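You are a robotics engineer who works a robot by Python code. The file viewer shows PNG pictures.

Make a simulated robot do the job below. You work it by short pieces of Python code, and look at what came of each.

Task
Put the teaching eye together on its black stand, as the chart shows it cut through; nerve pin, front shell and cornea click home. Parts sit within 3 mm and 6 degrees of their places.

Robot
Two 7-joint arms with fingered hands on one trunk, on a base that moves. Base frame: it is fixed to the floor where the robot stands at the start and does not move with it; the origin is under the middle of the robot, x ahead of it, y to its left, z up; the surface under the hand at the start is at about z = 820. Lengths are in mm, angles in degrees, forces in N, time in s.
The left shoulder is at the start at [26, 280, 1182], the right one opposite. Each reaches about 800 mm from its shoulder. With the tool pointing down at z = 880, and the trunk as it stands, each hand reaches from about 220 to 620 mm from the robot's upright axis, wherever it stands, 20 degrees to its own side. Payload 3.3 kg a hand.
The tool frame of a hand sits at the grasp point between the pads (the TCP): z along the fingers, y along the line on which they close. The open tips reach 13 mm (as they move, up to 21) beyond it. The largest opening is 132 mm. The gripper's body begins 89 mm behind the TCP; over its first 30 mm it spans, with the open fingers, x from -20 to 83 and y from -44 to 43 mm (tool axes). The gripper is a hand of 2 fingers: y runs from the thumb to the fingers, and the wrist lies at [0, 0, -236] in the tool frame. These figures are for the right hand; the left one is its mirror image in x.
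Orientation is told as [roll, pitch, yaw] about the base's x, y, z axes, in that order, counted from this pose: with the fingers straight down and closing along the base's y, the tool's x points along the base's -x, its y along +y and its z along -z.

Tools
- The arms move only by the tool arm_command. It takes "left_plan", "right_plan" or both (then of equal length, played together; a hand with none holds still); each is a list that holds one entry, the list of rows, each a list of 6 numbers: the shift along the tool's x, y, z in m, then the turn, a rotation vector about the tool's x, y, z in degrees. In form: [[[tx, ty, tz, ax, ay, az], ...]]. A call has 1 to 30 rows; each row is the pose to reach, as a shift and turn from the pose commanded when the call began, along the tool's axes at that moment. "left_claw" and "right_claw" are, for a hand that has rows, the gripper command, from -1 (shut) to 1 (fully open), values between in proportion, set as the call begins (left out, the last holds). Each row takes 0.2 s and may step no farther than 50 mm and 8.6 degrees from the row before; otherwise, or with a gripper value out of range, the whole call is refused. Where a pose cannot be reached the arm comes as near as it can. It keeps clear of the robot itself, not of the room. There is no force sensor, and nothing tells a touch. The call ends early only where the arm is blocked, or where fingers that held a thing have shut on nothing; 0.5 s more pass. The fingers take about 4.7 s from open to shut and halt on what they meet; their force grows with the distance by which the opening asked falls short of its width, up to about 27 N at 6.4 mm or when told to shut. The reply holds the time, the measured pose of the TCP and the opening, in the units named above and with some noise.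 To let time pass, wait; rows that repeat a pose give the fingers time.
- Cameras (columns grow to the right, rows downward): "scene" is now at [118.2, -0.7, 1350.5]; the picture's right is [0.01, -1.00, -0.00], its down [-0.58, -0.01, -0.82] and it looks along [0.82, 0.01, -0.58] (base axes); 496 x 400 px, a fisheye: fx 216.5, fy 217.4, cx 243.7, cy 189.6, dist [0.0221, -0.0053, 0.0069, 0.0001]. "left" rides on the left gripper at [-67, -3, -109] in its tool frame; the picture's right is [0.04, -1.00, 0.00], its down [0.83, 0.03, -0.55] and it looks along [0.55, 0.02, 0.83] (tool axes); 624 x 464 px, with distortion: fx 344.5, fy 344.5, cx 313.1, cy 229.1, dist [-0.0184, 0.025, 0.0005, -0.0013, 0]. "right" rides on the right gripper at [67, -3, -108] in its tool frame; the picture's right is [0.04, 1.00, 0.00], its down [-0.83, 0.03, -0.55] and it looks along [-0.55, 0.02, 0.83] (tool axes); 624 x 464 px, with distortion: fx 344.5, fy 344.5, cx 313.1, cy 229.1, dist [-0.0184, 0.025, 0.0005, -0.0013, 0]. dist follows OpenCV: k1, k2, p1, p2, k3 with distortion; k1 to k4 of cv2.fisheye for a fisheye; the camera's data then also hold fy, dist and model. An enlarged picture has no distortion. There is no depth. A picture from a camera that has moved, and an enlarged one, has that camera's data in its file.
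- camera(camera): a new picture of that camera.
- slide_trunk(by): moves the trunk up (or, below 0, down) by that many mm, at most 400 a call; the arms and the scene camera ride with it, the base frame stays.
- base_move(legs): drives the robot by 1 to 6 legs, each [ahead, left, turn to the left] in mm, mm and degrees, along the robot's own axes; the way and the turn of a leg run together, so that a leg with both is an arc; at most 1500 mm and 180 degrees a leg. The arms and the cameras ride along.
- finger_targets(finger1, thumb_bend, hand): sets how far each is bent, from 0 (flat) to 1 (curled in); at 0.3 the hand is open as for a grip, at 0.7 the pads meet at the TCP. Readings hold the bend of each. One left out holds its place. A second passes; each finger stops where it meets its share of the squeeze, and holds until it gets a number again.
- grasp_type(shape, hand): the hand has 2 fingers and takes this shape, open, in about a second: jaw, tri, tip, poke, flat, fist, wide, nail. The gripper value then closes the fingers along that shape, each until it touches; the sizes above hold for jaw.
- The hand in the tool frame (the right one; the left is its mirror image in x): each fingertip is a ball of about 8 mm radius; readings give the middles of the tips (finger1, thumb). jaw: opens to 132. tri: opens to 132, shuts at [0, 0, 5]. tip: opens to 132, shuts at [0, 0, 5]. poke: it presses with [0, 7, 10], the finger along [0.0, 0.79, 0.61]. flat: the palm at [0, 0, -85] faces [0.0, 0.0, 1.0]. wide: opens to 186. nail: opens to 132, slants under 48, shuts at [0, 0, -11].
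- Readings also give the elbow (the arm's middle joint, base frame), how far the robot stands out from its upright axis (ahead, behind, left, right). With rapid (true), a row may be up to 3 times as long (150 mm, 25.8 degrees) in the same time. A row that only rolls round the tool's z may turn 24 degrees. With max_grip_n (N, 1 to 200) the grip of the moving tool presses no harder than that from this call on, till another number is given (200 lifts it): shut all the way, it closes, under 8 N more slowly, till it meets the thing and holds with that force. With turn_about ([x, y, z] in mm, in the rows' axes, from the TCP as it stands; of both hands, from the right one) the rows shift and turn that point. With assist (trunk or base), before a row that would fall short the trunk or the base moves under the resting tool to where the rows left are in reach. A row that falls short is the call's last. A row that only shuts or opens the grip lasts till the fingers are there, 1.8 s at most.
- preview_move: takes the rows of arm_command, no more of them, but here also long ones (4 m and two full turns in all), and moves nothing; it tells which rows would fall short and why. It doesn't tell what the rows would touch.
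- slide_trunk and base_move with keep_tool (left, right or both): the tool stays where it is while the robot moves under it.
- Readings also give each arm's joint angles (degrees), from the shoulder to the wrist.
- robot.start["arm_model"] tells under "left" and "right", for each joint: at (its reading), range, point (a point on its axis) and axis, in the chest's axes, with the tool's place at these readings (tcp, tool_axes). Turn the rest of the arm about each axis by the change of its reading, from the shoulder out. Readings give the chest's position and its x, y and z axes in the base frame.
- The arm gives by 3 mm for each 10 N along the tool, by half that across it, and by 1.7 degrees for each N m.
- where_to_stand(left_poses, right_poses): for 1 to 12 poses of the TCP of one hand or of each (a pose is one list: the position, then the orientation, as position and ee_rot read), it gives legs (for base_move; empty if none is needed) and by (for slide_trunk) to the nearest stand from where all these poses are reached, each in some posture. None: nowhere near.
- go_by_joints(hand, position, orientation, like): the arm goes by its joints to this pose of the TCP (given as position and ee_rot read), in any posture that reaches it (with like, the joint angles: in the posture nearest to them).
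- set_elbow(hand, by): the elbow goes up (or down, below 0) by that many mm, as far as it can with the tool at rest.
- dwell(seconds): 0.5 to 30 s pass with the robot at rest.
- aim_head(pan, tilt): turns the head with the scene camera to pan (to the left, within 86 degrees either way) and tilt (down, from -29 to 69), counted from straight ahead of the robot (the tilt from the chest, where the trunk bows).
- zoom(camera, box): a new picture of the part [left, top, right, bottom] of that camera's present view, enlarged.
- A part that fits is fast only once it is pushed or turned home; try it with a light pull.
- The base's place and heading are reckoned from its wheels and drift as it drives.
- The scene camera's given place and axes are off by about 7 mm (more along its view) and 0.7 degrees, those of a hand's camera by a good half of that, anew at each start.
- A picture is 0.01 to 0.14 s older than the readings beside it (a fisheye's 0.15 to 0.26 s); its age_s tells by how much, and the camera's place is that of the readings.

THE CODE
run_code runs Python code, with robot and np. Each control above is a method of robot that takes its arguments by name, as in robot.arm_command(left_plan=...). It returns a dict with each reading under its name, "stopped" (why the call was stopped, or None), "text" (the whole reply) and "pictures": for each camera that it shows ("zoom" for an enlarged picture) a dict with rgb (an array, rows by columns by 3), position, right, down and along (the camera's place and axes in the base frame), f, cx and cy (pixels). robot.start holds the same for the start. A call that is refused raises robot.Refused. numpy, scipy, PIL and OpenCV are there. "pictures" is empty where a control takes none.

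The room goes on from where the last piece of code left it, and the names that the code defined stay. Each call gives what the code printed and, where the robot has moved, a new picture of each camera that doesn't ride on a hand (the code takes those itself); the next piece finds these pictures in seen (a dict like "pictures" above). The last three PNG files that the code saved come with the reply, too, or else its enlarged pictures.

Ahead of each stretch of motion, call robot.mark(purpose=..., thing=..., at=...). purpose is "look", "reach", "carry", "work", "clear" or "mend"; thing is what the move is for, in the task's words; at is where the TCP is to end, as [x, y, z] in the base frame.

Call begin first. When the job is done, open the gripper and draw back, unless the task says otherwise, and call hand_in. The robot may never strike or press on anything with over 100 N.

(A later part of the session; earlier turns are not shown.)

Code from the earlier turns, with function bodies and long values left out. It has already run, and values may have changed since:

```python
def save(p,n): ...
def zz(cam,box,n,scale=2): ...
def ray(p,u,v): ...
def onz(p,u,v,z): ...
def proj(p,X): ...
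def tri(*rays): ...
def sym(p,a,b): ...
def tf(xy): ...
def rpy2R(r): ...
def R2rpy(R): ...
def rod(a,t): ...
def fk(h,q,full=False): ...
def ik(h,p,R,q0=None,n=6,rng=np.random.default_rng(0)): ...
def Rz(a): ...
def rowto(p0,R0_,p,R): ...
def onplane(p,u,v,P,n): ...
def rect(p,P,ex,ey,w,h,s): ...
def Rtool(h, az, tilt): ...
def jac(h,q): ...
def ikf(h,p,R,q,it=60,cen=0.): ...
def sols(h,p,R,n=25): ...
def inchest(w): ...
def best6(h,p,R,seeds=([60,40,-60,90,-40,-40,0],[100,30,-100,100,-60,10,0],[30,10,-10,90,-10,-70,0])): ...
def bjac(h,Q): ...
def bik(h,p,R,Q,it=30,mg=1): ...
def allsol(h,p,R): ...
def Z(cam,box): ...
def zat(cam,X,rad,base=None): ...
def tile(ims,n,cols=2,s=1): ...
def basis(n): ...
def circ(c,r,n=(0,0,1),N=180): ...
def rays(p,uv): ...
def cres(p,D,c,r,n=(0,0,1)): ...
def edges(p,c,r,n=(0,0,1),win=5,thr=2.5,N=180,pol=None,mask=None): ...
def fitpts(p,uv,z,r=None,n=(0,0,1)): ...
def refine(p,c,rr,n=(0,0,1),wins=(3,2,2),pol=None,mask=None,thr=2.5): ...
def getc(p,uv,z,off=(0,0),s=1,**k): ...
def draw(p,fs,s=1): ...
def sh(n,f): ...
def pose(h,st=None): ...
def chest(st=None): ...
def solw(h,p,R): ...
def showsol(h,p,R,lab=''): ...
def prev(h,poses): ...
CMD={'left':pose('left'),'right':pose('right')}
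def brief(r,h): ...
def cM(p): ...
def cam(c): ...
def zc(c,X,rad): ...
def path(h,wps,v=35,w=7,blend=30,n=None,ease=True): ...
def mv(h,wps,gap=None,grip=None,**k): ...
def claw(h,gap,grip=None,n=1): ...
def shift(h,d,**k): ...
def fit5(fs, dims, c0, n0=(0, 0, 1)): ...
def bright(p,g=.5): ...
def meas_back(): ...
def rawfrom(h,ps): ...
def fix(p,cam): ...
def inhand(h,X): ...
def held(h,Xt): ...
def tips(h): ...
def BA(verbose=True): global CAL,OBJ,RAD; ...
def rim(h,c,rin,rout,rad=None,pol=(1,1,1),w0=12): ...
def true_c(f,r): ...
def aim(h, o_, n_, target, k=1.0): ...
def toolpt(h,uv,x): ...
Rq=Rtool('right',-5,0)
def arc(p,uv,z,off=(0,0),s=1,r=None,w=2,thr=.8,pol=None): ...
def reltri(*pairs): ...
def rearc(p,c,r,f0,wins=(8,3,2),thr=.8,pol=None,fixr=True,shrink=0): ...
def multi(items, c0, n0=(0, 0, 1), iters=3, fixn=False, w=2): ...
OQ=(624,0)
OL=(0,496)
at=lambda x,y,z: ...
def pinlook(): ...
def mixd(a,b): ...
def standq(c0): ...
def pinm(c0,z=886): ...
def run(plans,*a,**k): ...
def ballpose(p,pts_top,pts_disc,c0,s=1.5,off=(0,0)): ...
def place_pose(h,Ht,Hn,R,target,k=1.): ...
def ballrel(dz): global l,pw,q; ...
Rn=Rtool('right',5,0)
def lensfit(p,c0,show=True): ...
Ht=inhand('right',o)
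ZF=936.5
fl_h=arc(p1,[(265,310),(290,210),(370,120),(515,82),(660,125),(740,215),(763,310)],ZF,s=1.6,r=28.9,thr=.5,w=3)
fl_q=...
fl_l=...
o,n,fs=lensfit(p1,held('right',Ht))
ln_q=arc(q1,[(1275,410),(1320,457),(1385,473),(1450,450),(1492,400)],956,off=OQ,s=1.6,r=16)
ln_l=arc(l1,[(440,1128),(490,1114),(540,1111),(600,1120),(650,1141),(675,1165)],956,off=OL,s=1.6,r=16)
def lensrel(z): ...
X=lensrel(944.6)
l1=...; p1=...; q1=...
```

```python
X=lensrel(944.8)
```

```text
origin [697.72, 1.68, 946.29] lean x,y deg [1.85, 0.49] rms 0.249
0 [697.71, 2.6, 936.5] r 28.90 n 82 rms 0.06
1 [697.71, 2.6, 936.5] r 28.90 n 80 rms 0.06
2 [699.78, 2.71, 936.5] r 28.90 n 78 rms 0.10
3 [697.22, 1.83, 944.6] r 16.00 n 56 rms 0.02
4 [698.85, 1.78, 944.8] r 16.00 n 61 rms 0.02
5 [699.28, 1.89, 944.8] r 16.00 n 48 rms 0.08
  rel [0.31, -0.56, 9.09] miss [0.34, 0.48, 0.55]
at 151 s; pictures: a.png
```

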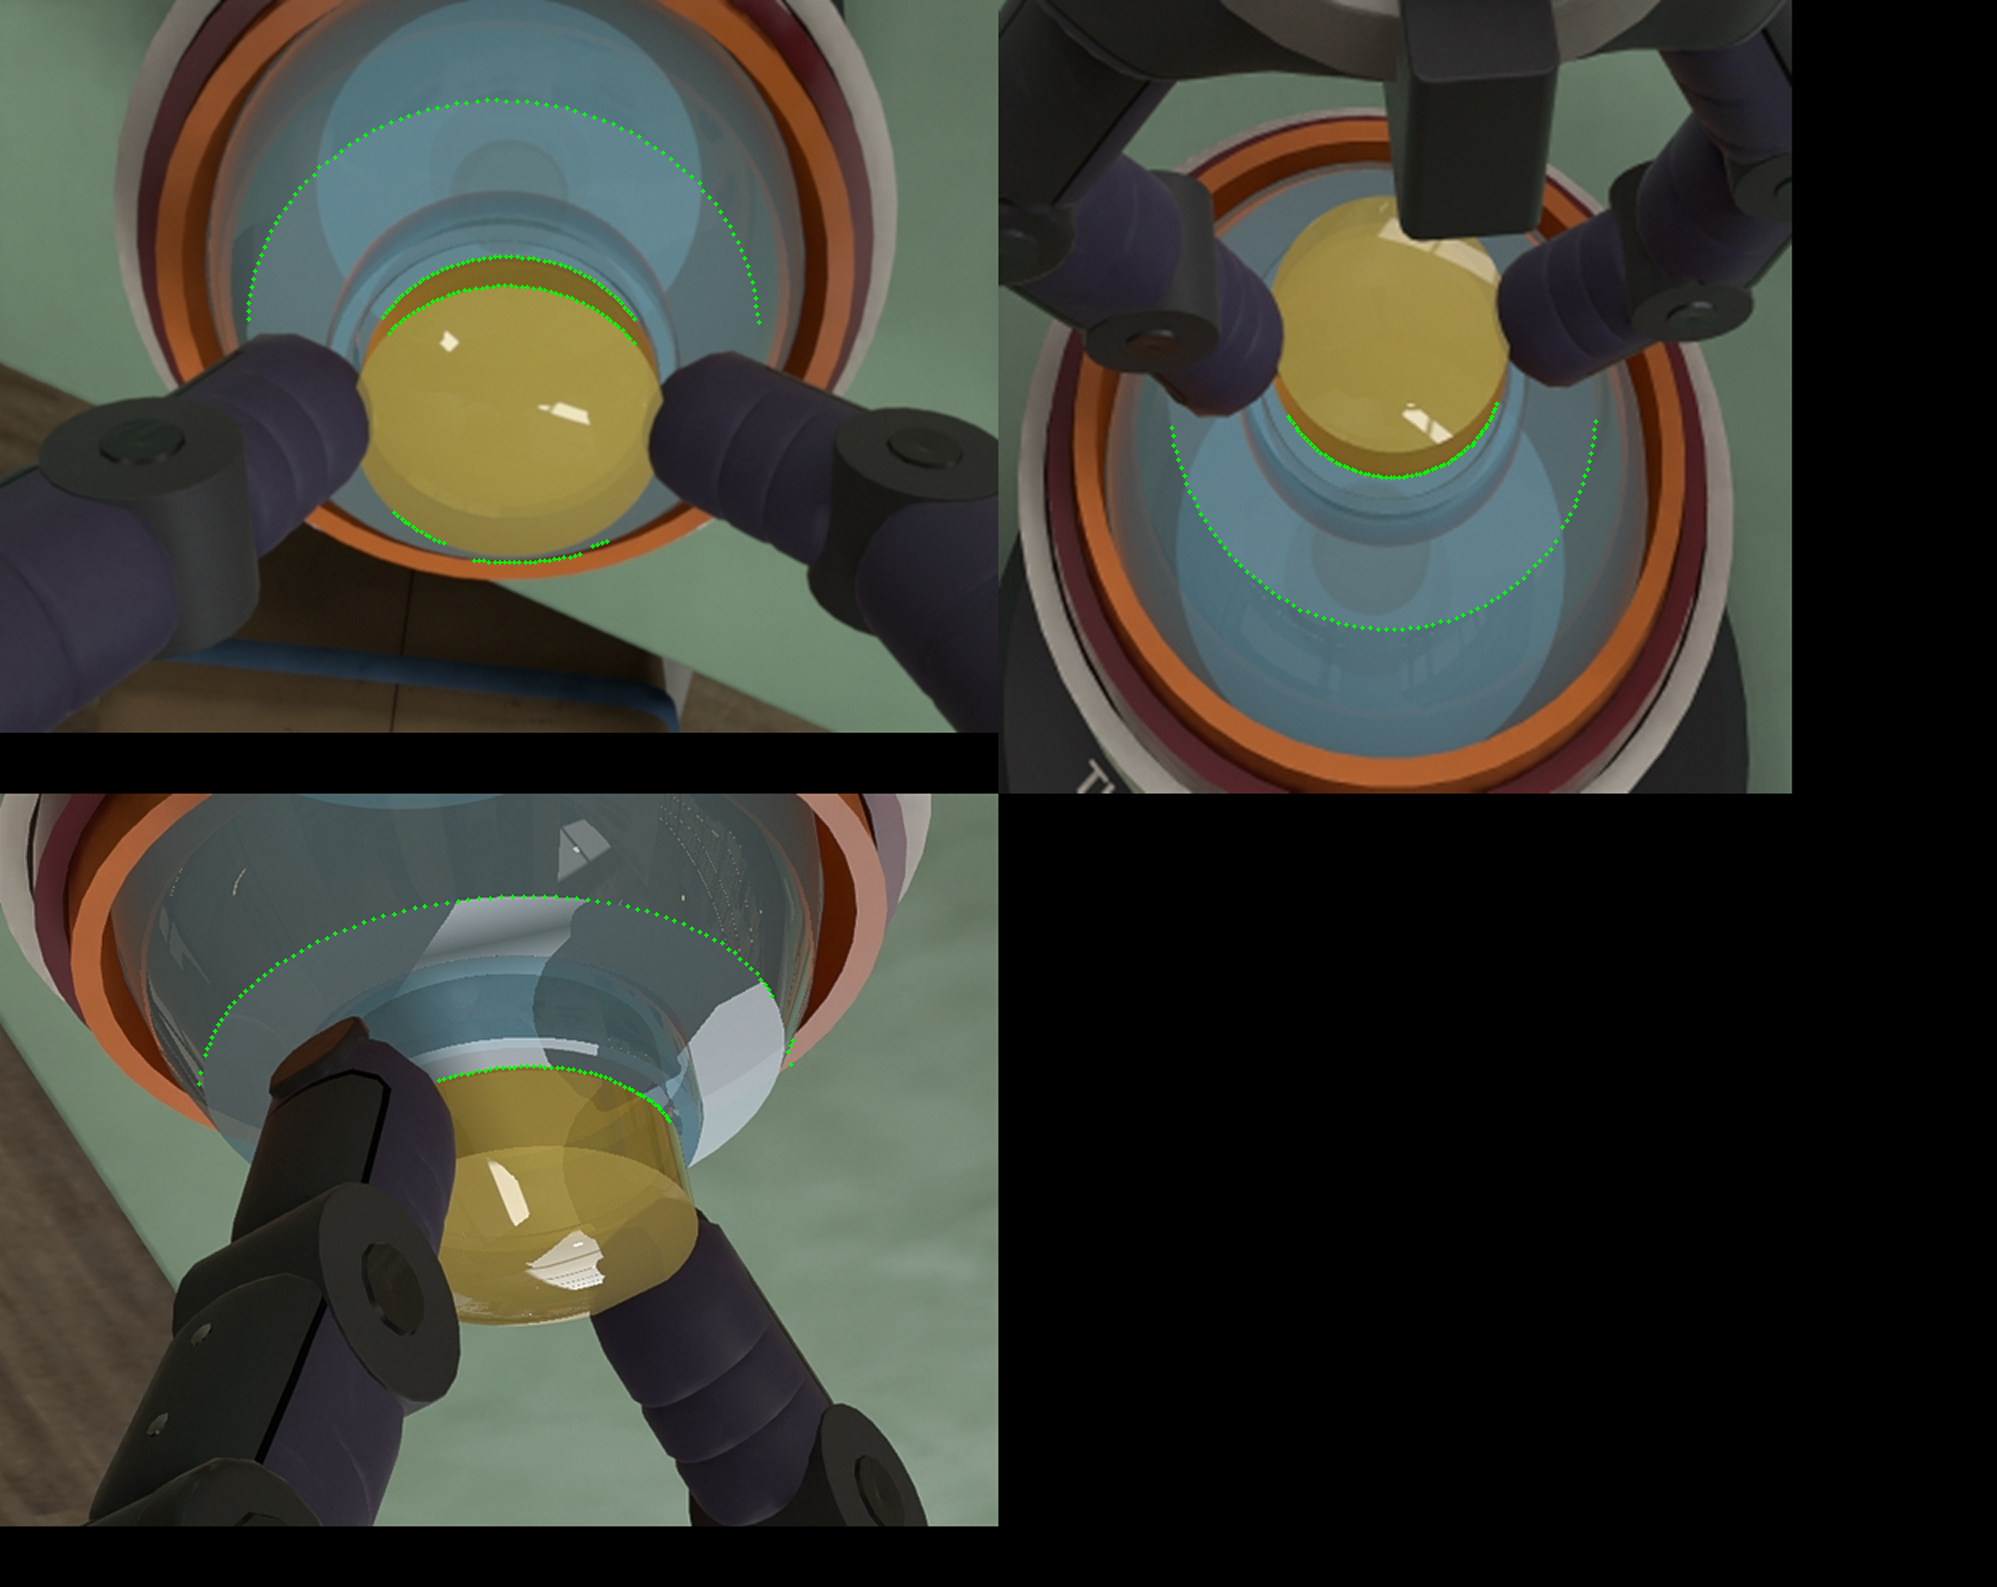

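```python
shift('right',[-.1,.6,-.8],n=2)
X=lensrel(944.6)
if np.hypot(*X[:2])<.85:
    robot.mark(purpose='clear',thing='lens',at=[float(x) for x in CMD['right'][0]])
    claw('right',40)
    p1=zc('right',[698.2,2.5,942],40); q1=zc('scene',[698.2,2.5,942],45); l1=zc('left',[698.2,2.5,942],32)
    tile([p1,q1,l1],'a.png',s=1.6)
```

```text
t 151.4 stopped: None right [696.7, 2.9, 955.9] [0.0, 0.0, 175.2] gap 29.0 bend [0.62, 0.61] tips [[-0.1, 20.9, 5.5], [-0.7, -23.3, 3.7]] 
  q [119.9, -7.4, -101.7, 102.3, -68.7, 23.7, -73.9] chest [418.3, 66.5, 1183.5] [406.6, 66.6, -9.7]
  rows 2 err [-0.46, 1.05, 0.57] [0.0, 0.0, 0.2]
  origin [696.84, 2.3, 943.29] lean x,y deg [1.0, 0.25] rms 0.059
0 [698.06, 2.17, 936.5] r 28.90 n 82 rms 0.05
1 [697.71, 2.9, 936.5] r 28.90 n 79 rms 0.06
2 [699.71, 3.04, 936.5] r 28.90 n 81 rms 0.12
3 [697.11, 2.31, 943.8] r 16.00 n 56 rms 0.03
4 [697.35, 2.98, 944.6] r 16.00 n 61 rms 0.03
5 [699.45, 4.0, 944.6] r 16.00 n 48 rms 0.10
  rel [-0.54, 0.22, 7.88] miss [0.14, 0.29, 0.33]
t 152.3 stopped: None right [696.9, 2.7, 955.6] [0.0, 0.0, 175.2] gap 38.4 bend [0.58, 0.58] tips [[0.1, 27.2, 5.2], [0.5, -27.6, 5.0]] 
  q [119.9, -7.4, -101.8, 102.3, -68.7, 23.7, -73.9] chest [418.3, 66.6, 1183.5] [406.6, 66.6, -9.7]
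  rows 1 err [-0.26, 0.85, 0.27] [0.0, 0.0, 0.2]
at 152 s; pictures: scene, a.png
```

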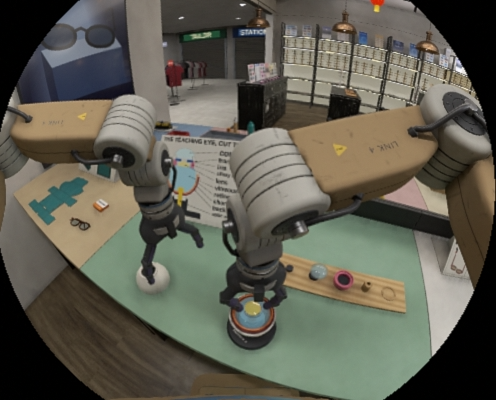

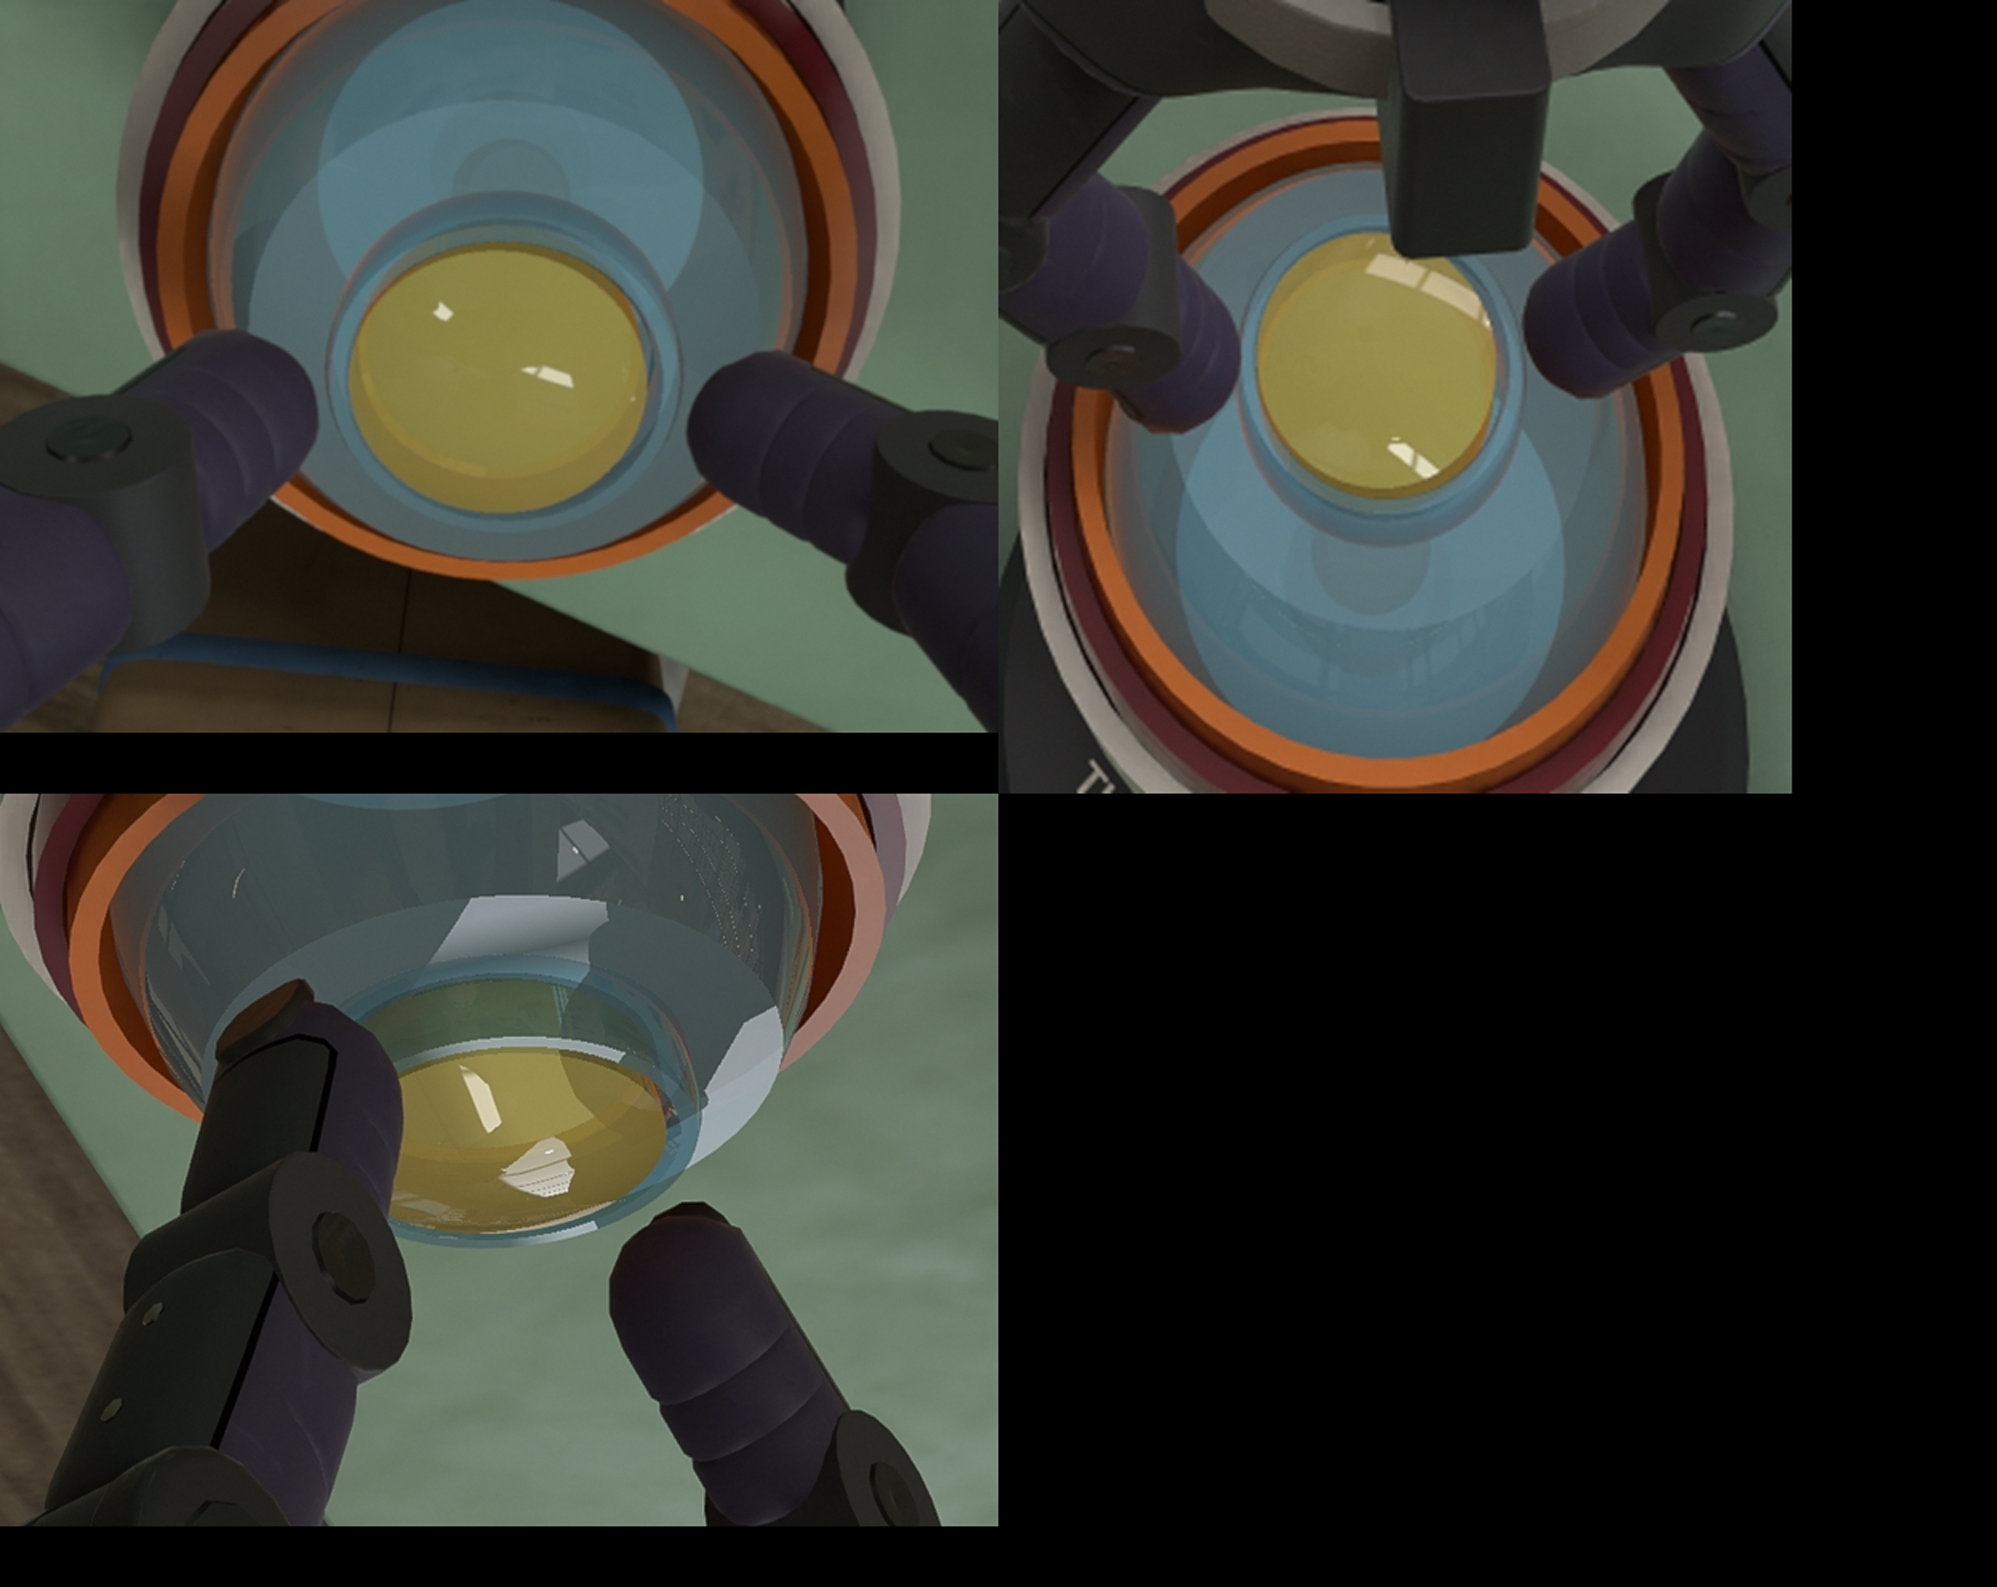

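```python
c_,n_,fs=multi([(p1,[(350,400),(390,475),(500,513),(600,480),(645,410)],(0,0),1.6,16,7.7,(-1,-.3,2)),
 (p1,[(380,292),(430,260),(500,249),(570,265),(620,305)],(0,0),1.6,16,7.7,(-1,-1,0)),
 (q1,[(1290,440),(1330,475),(1385,487),(1440,468),(1475,430)],OQ,1.6,16,7.7,(-1,-1,0)),
 (q1,[(1258,350),(1275,290),(1320,245),(1375,232)],OQ,1.6,16,7.7,(-1,-.3,2))],[698,2.6,936.5])
q2=zc('scene',[770,-262,845],115)
tile([draw(p1,fs[:2]),draw(q1,fs[2:])],'a.png',s=1.3); tile([q2],'b.png',s=2)
```

```text
origin [697.98, 3.03, 936.88] lean [0.02, 1.42] rms 0.12 [83, 48, 51, 45]
at 152 s; pictures: a.png, b.png
```

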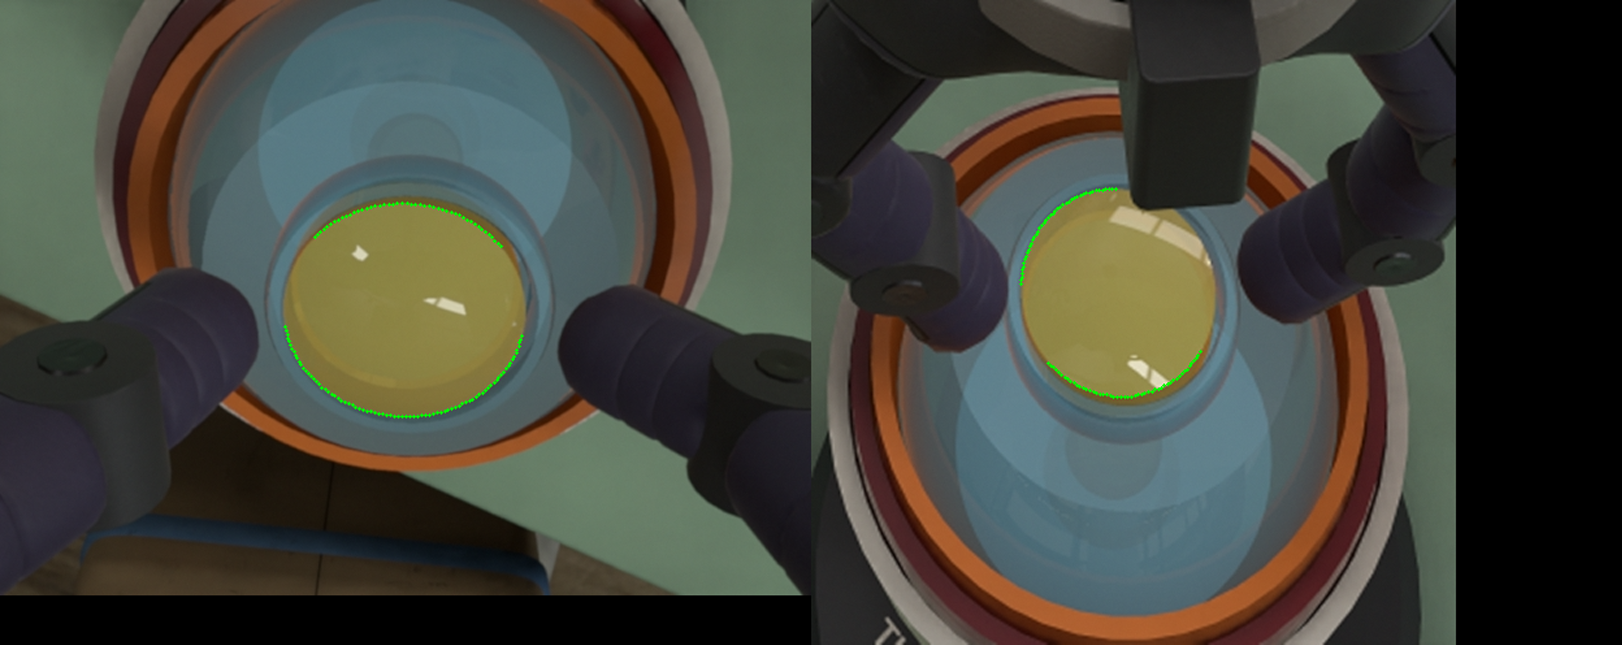

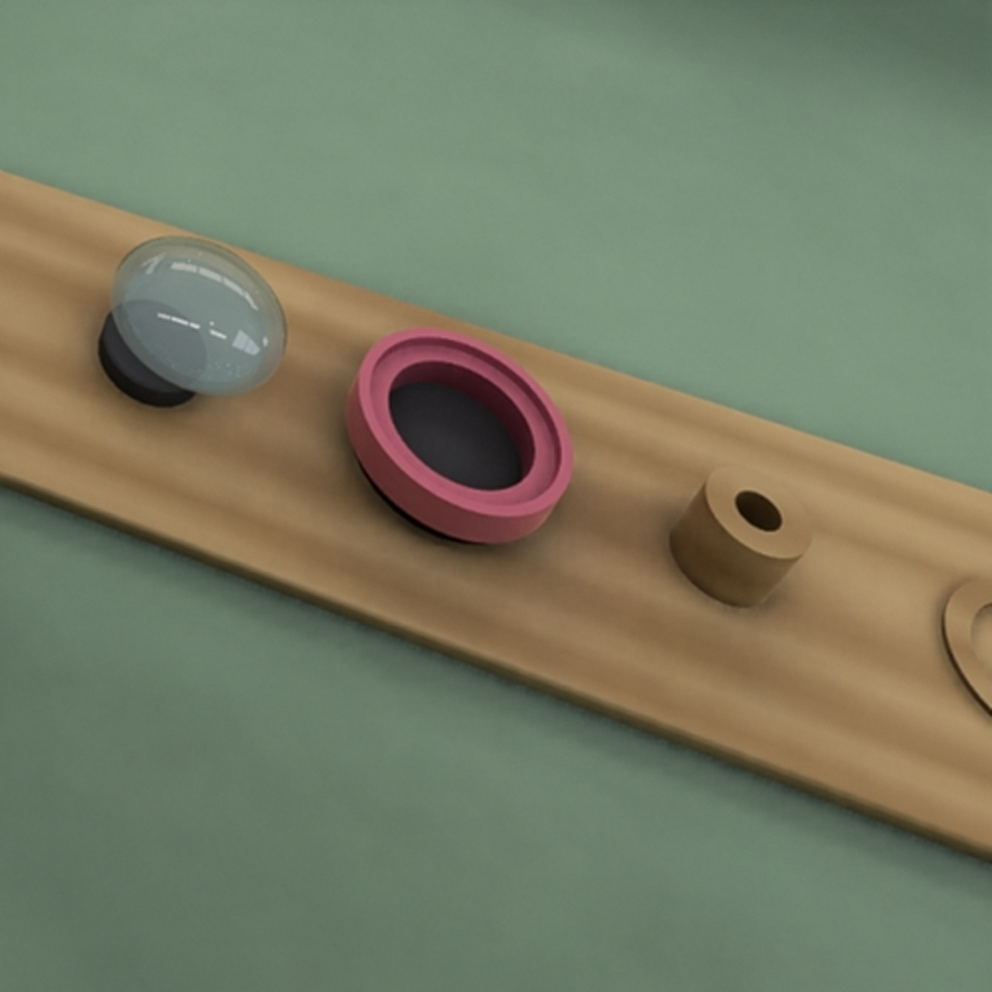

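```python
robot.mark(purpose='reach',thing='ciliary ring',at=[762.7,-272.1,852.])
p0=CMD['right'][0]
mv('right',[(p0+[0,0,32],Rq),([720,-90,985],Rq),([762.7,-272.1,905],Rn),([762.7,-272.1,876],Rn)],gap=70,blend=[15,40,20])
p1=zc('right',[762.7,-272.1,848],45); q1=zc('scene',[762.7,-272.1,848],50)
tile([p1,q1],'a.png',s=1.6)
```

```text
t 155.7 stopped: None right [764.2, -271.2, 875.8] [-0.1, 0.0, -174.9] gap 69.2 bend [0.49, 0.49] tips [[0.0, 42.6, 5.2], [0.0, -43.2, 5.3]] 
  q [113.0, 30.6, -125.0, 100.4, -63.3, 13.7, -127.7] chest [418.6, 62.4, 1182.5] [406.6, 66.6, -9.7]
  rows 12 err [1.5, 0.9, -0.2] [0.1, 0.01, 0.1]
at 156 s; pictures: scene, a.png
```

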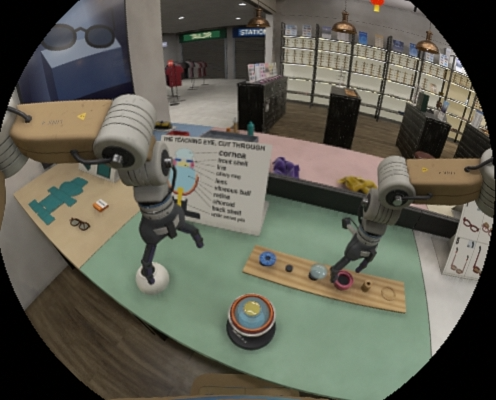

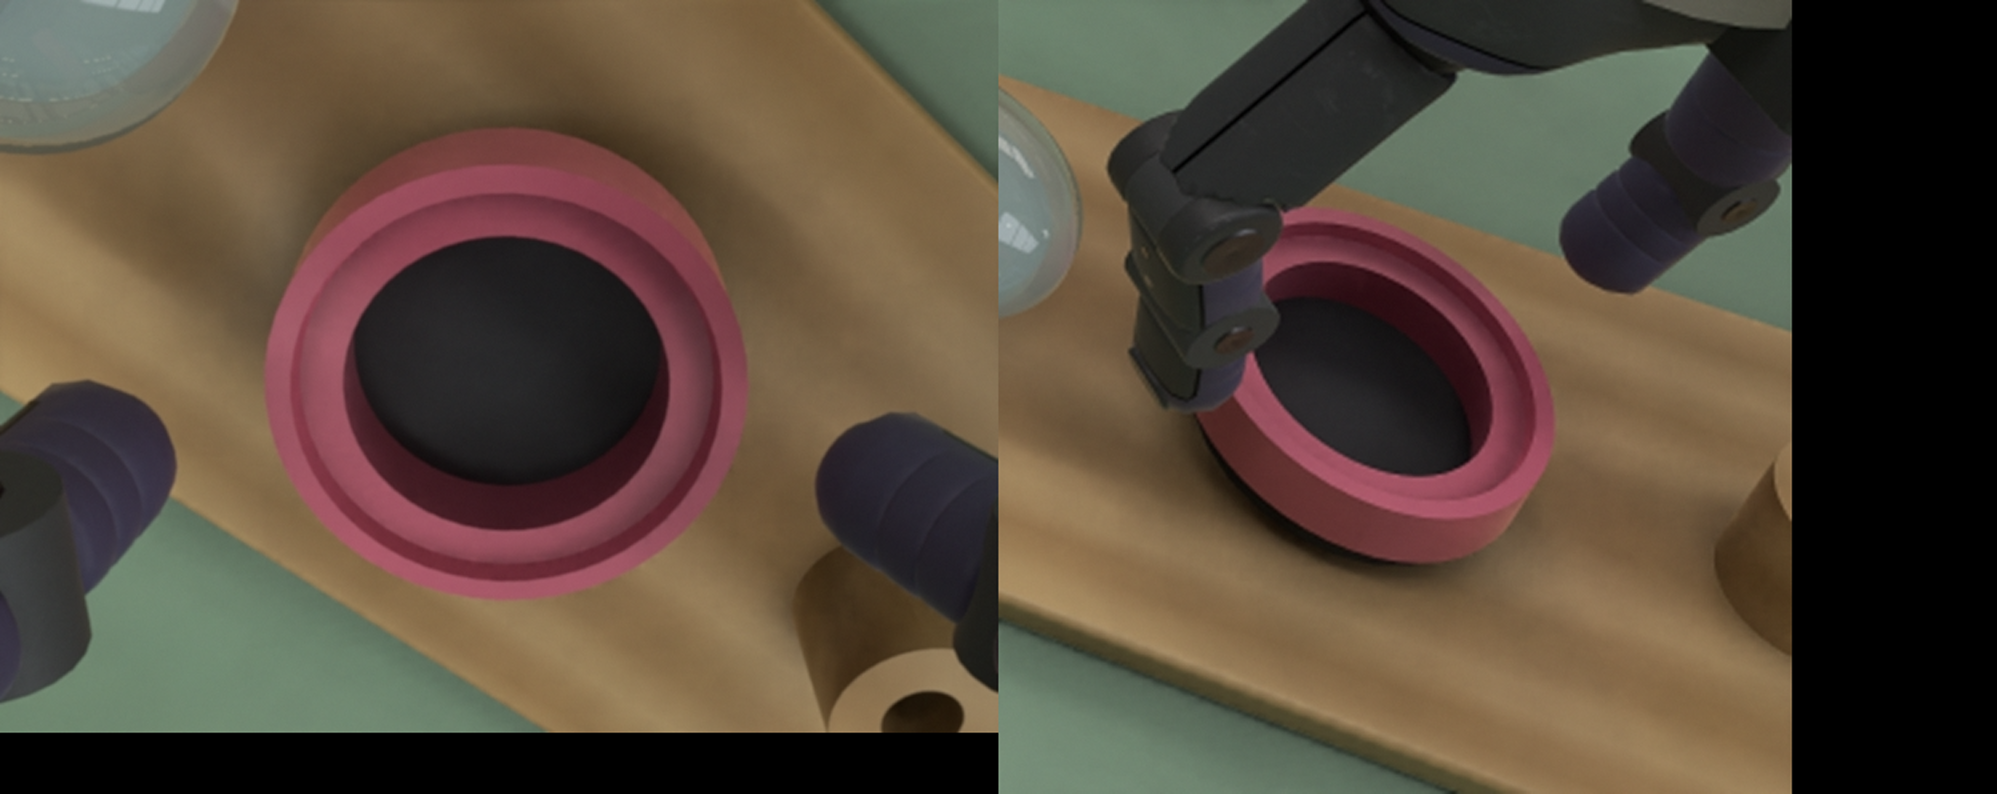

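```python
rg_t=getc(p1,[(266,385),(330,235),(505,165),(680,235),(747,385),(680,535),(505,599),(330,530)],853,s=1.6,thr=1); sh('top',rg_t); print(true_c(rg_t,29))
rg_i=getc(p1,[(344,385),(400,268),(505,236),(620,275),(669,385),(620,490),(505,530),(390,485)],850,s=1.6,thr=1); sh('inner',rg_i); print(true_c(rg_i,20))
rg_b=arc(p1,[(312,240),(390,158),(505,127),(620,157),(705,245)],838,s=1.6); sh('bottom',rg_b); print(true_c(rg_b,29))
rg_ib=arc(p1,[(362,385),(410,453),(505,485),(605,457),(655,390)],838,s=1.6); sh('in bottom',rg_ib); print(true_c(rg_ib,20))
rg_qt=arc(q1,[(1300,209),(1400,225),(1490,290),(1553,410),(1520,495),(1440,519),(1340,490),(1250,412)],853,off=OQ,s=1.6); sh('q top',rg_qt)
rg_qb=arc(q1,[(1215,445),(1280,515),(1360,555),(1430,563),(1490,545)],838,off=OQ,s=1.6); sh('q bot',rg_qb)
Z=np.zeros(3); reltri((rg_t,Z),(rg_qt,Z)); reltri((rg_b,Z),(rg_qb,Z))
tile([draw(p1,[rg_t,rg_i,rg_b,rg_ib]),draw(q1,[rg_qt,rg_qb])],'a.png',s=1.3)
pc=zc('right',[808,-212.5,848],38); qc=zc('scene',[808,-212.5,848],40); tile([pc,qc],'b.png',s=1.6)
```

```text
top [762.12, -272.81, 853.0] r 29.00 n 178 rms 0.06
[ 762.1 -272.8  853. ]
inner [762.22, -272.81, 850.0] r 19.94 n 180 rms 0.04
[ 762.  -272.8  849.6]
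bottom [761.94, -272.88, 838.0] r 29.16 n 58 rms 0.03
[ 762.3 -272.8  838.8]
in bottom [762.2, -272.88, 838.0] r 20.11 n 75 rms 0.03
[ 762.5 -272.8  838.8]
q top [762.46, -271.96, 853.0] r 28.98 n 123 rms 0.07
q bot [762.5, -272.01, 838.0] r 28.94 n 51 rms 0.03
  rel [762.35, -272.45, 852.91] miss [0.43, 0.43]
  rel [762.28, -272.46, 838.06] miss [0.5, 0.5]
Traceback (most recent call last):
  File "code126", line 10, in <module>
    pc=zc('right',[808,-212.5,848],38); qc=zc('scene',[808,-212.5,848],40); tile([pc,qc],'b.png',s=1.6)
  File "code23", line 7, in zc
    def zc(c,X,rad): return fix(zat(c,X,rad,cam(c)),c)
                                ~~~^^^^^^^^^^^^^^^^
  File "code15", line 9, in zat
    p=Z(cam,[lo[0],lo[1],hi[0],hi[1]]); p['cam']=cam; return p
TypeError: 'numpy.ndarray' object is not callable
at 156 s; pictures: a.png
```

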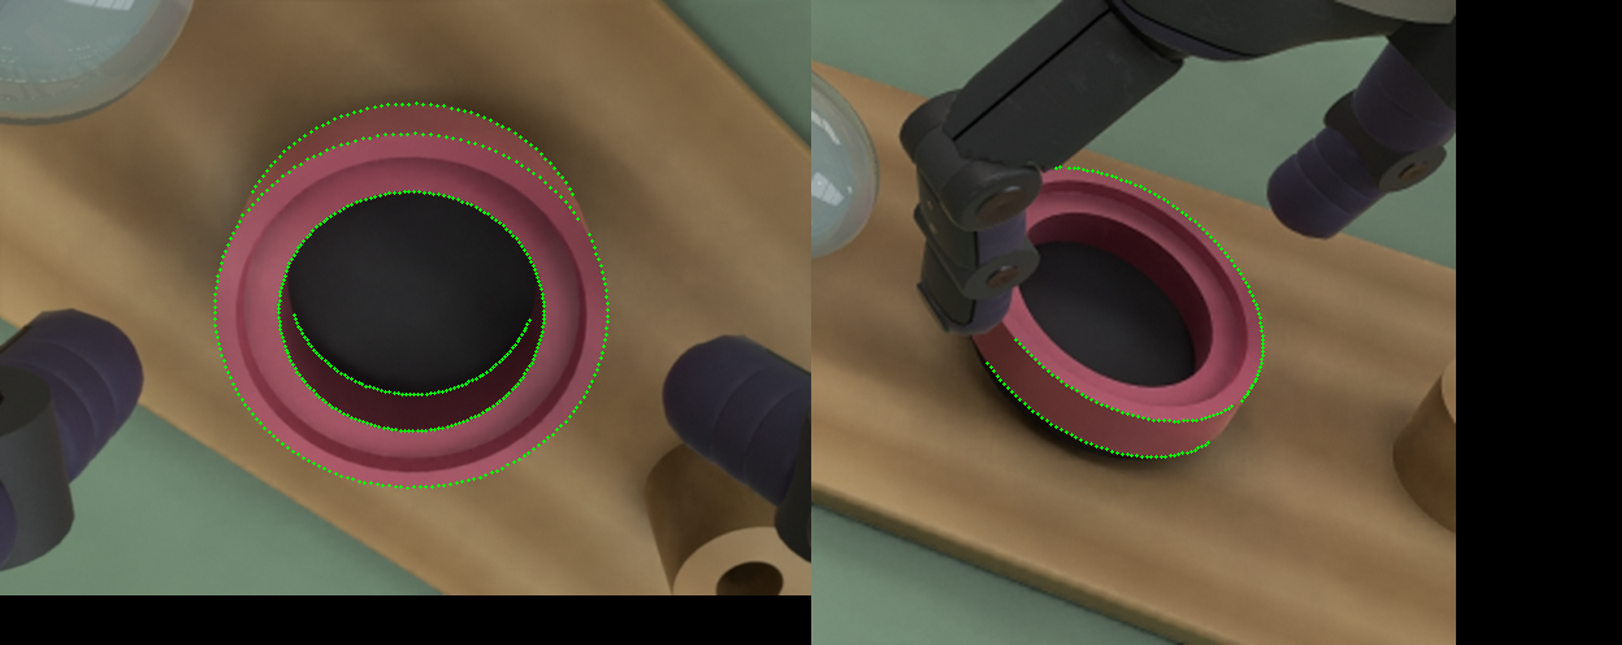

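```python
import linecache,re
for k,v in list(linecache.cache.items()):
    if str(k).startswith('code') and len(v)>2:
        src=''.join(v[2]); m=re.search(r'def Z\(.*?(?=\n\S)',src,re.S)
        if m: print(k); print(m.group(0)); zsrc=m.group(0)
exec(zsrc); O3=np.zeros(3)
pc=zc('right',[808,-212.5,848],38); qc=zc('scene',[808,-212.5,848],40); tile([pc,qc],'b.png',s=1.6)
```

```text
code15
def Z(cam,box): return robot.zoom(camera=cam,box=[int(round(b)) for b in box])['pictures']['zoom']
at 156 s; pictures: b.png
```

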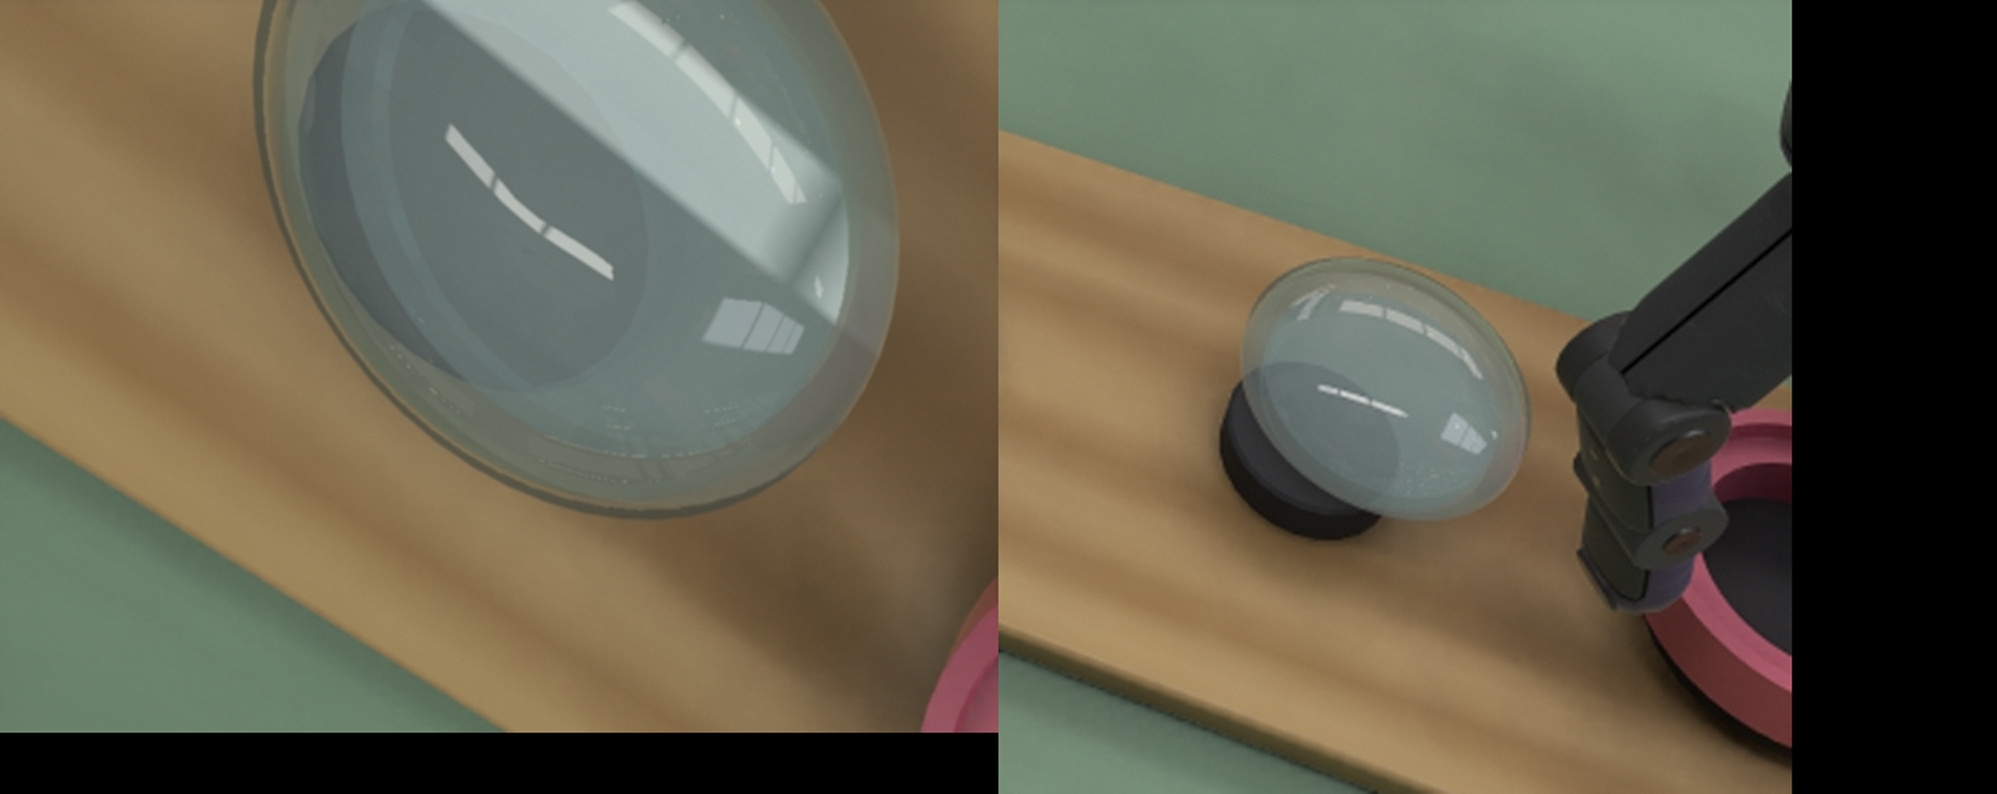

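```python
def ringfit(p,c0):
    c0=np.array(c0,float); cu=proj(p,c0+[0,0,15])[0]
    a=refine(p,c0+[0,0,12],20,wins=(14,6,3,2),pol=(1,.4,.4),thr=1.5)
    b=refine(p,a['c']+[0,0,3],29,wins=(4,2,2),thr=1,mask=lambda E:np.abs(E[:,1]-cu[1])>.35*np.abs(E[:,0]-cu[0]))
    c=rearc(p,a['c']-[0,0,12],29,rg_b,wins=(4,2,2))
    o,n=fit5([a,b,c],[(19.95,12),(29,15),(29,0)],c0); return o,n,[a,b,c]
mv('right',[([762.15,-272.8,851.5],Rn)],v=12)
p1=zc('right',[762.2,-272.7,848],45); o,n,fs=ringfit(p1,[762.2,-272.8,838]); d=inhand('right',o); print(d)
if np.hypot(*d[:2])<1.3:
    claw('right',0,grip=5,n=2)
    p1=zc('right',[762.2,-272.7,848],45); o,n,fs=ringfit(p1,o); print(inhand('right',o))
q1=zc('scene',[762.7,-272.1,848],50)
tile([draw(p1,fs),q1],'a.png',s=1.6)
```

```text
t 156.8 stopped: None right [763.0, -271.1, 852.7] [-0.1, -0.1, -174.9] gap 69.2 bend [0.49, 0.49] tips [[0.0, 42.6, 5.2], [0.0, -43.2, 5.3]] 
  q [109.6, 30.3, -125.9, 99.2, -61.4, 11.1, -128.4] chest [418.6, 62.4, 1182.5] [406.6, 66.6, -9.7]
  rows 4 err [0.85, 1.7, 1.2] [0.09, 0.11, 0.1]
  origin [762.18, -272.88, 837.22] lean x,y deg [-0.23, 0.09] rms 0.063
[ 0.   0.1 14.3]
t 158.2 stopped: None right [763.4, -270.6, 852.4] [-0.1, 0.0, -174.9] gap 52.5 bend [0.54, 0.54] tips [[0.4, 34.4, 4.8], [-0.3, -34.9, 4.8]] 
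  q [109.5, 30.2, -125.8, 99.1, -61.3, 11.0, -128.3] chest [418.6, 62.4, 1182.5] [406.6, 66.6, -9.7]
  rows 2 err [1.25, 2.2, 0.9] [0.1, 0.01, 0.1]
  origin [761.82, -272.93, 838.3] lean x,y deg [-0.29, 0.44] rms 0.069
[-0.3  0.1 13.2]
at 158 s; pictures: scene, a.png
```

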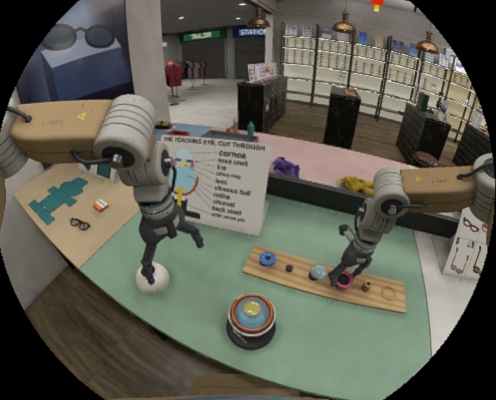

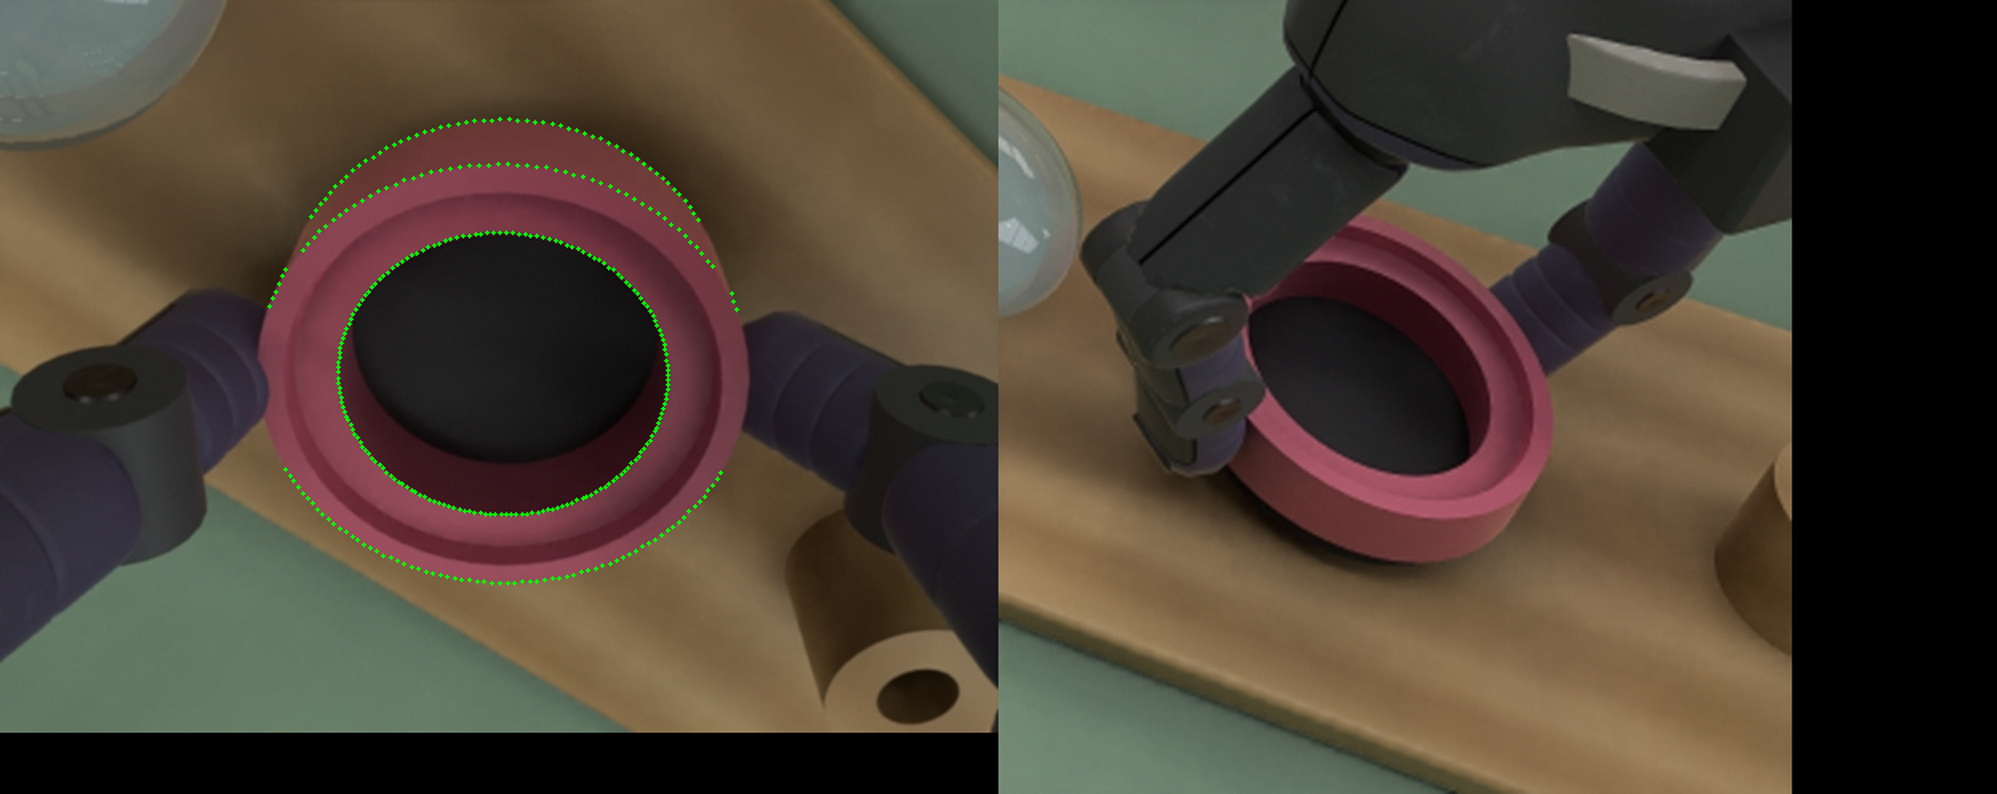

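```python
Ht=inhand('right',o); Hn=Rn.T@n
tp,Rp=place_pose('right',Ht,Hn,Rq,[698.0,2.2,952],k=0); print(tp)
robot.mark(purpose='carry',thing='ciliary ring',at=[float(tp[0]),float(tp[1]),950.])
p0=CMD['right'][0]
mv('right',[(p0+[0,0,45],Rn),([722,-100,985],Rq),([tp[0],tp[1],985],Rq),(tp,Rq)],v=30,blend=[22,40,15])
p1=zc('right',[698.2,2.5,950],46); q1=zc('scene',[698.2,2.5,950],48); l1=zc('left',[698.2,2.5,950],36)
o,n,fs=ringfit(p1,held('right',Ht)); print(inhand('right',o))
tile([draw(p1,fs),q1,l1],'a.png',s=1.6)
```

```text
[698.4   2.3 965.2]
t 162.1 stopped: None right [699.0, 2.1, 964.8] [-0.1, 0.1, 175.2] gap 52.4 bend [0.54, 0.54] tips [[-1.0, 34.6, 4.5], [-0.2, -34.1, 4.6]] 
  q [120.7, -7.0, -100.2, 101.6, -70.1, 25.1, -74.8] chest [418.0, 66.7, 1181.8] [406.6, 66.7, -9.7]
  rows 14 err [0.65, -0.17, -0.4] [0.09, -0.11, 0.2]
  origin [697.86, 1.96, 951.86] lean x,y deg [-0.18, 0.15] rms 0.079
[-0.5  0.3 13.3]
at 162 s; pictures: scene, a.png
```

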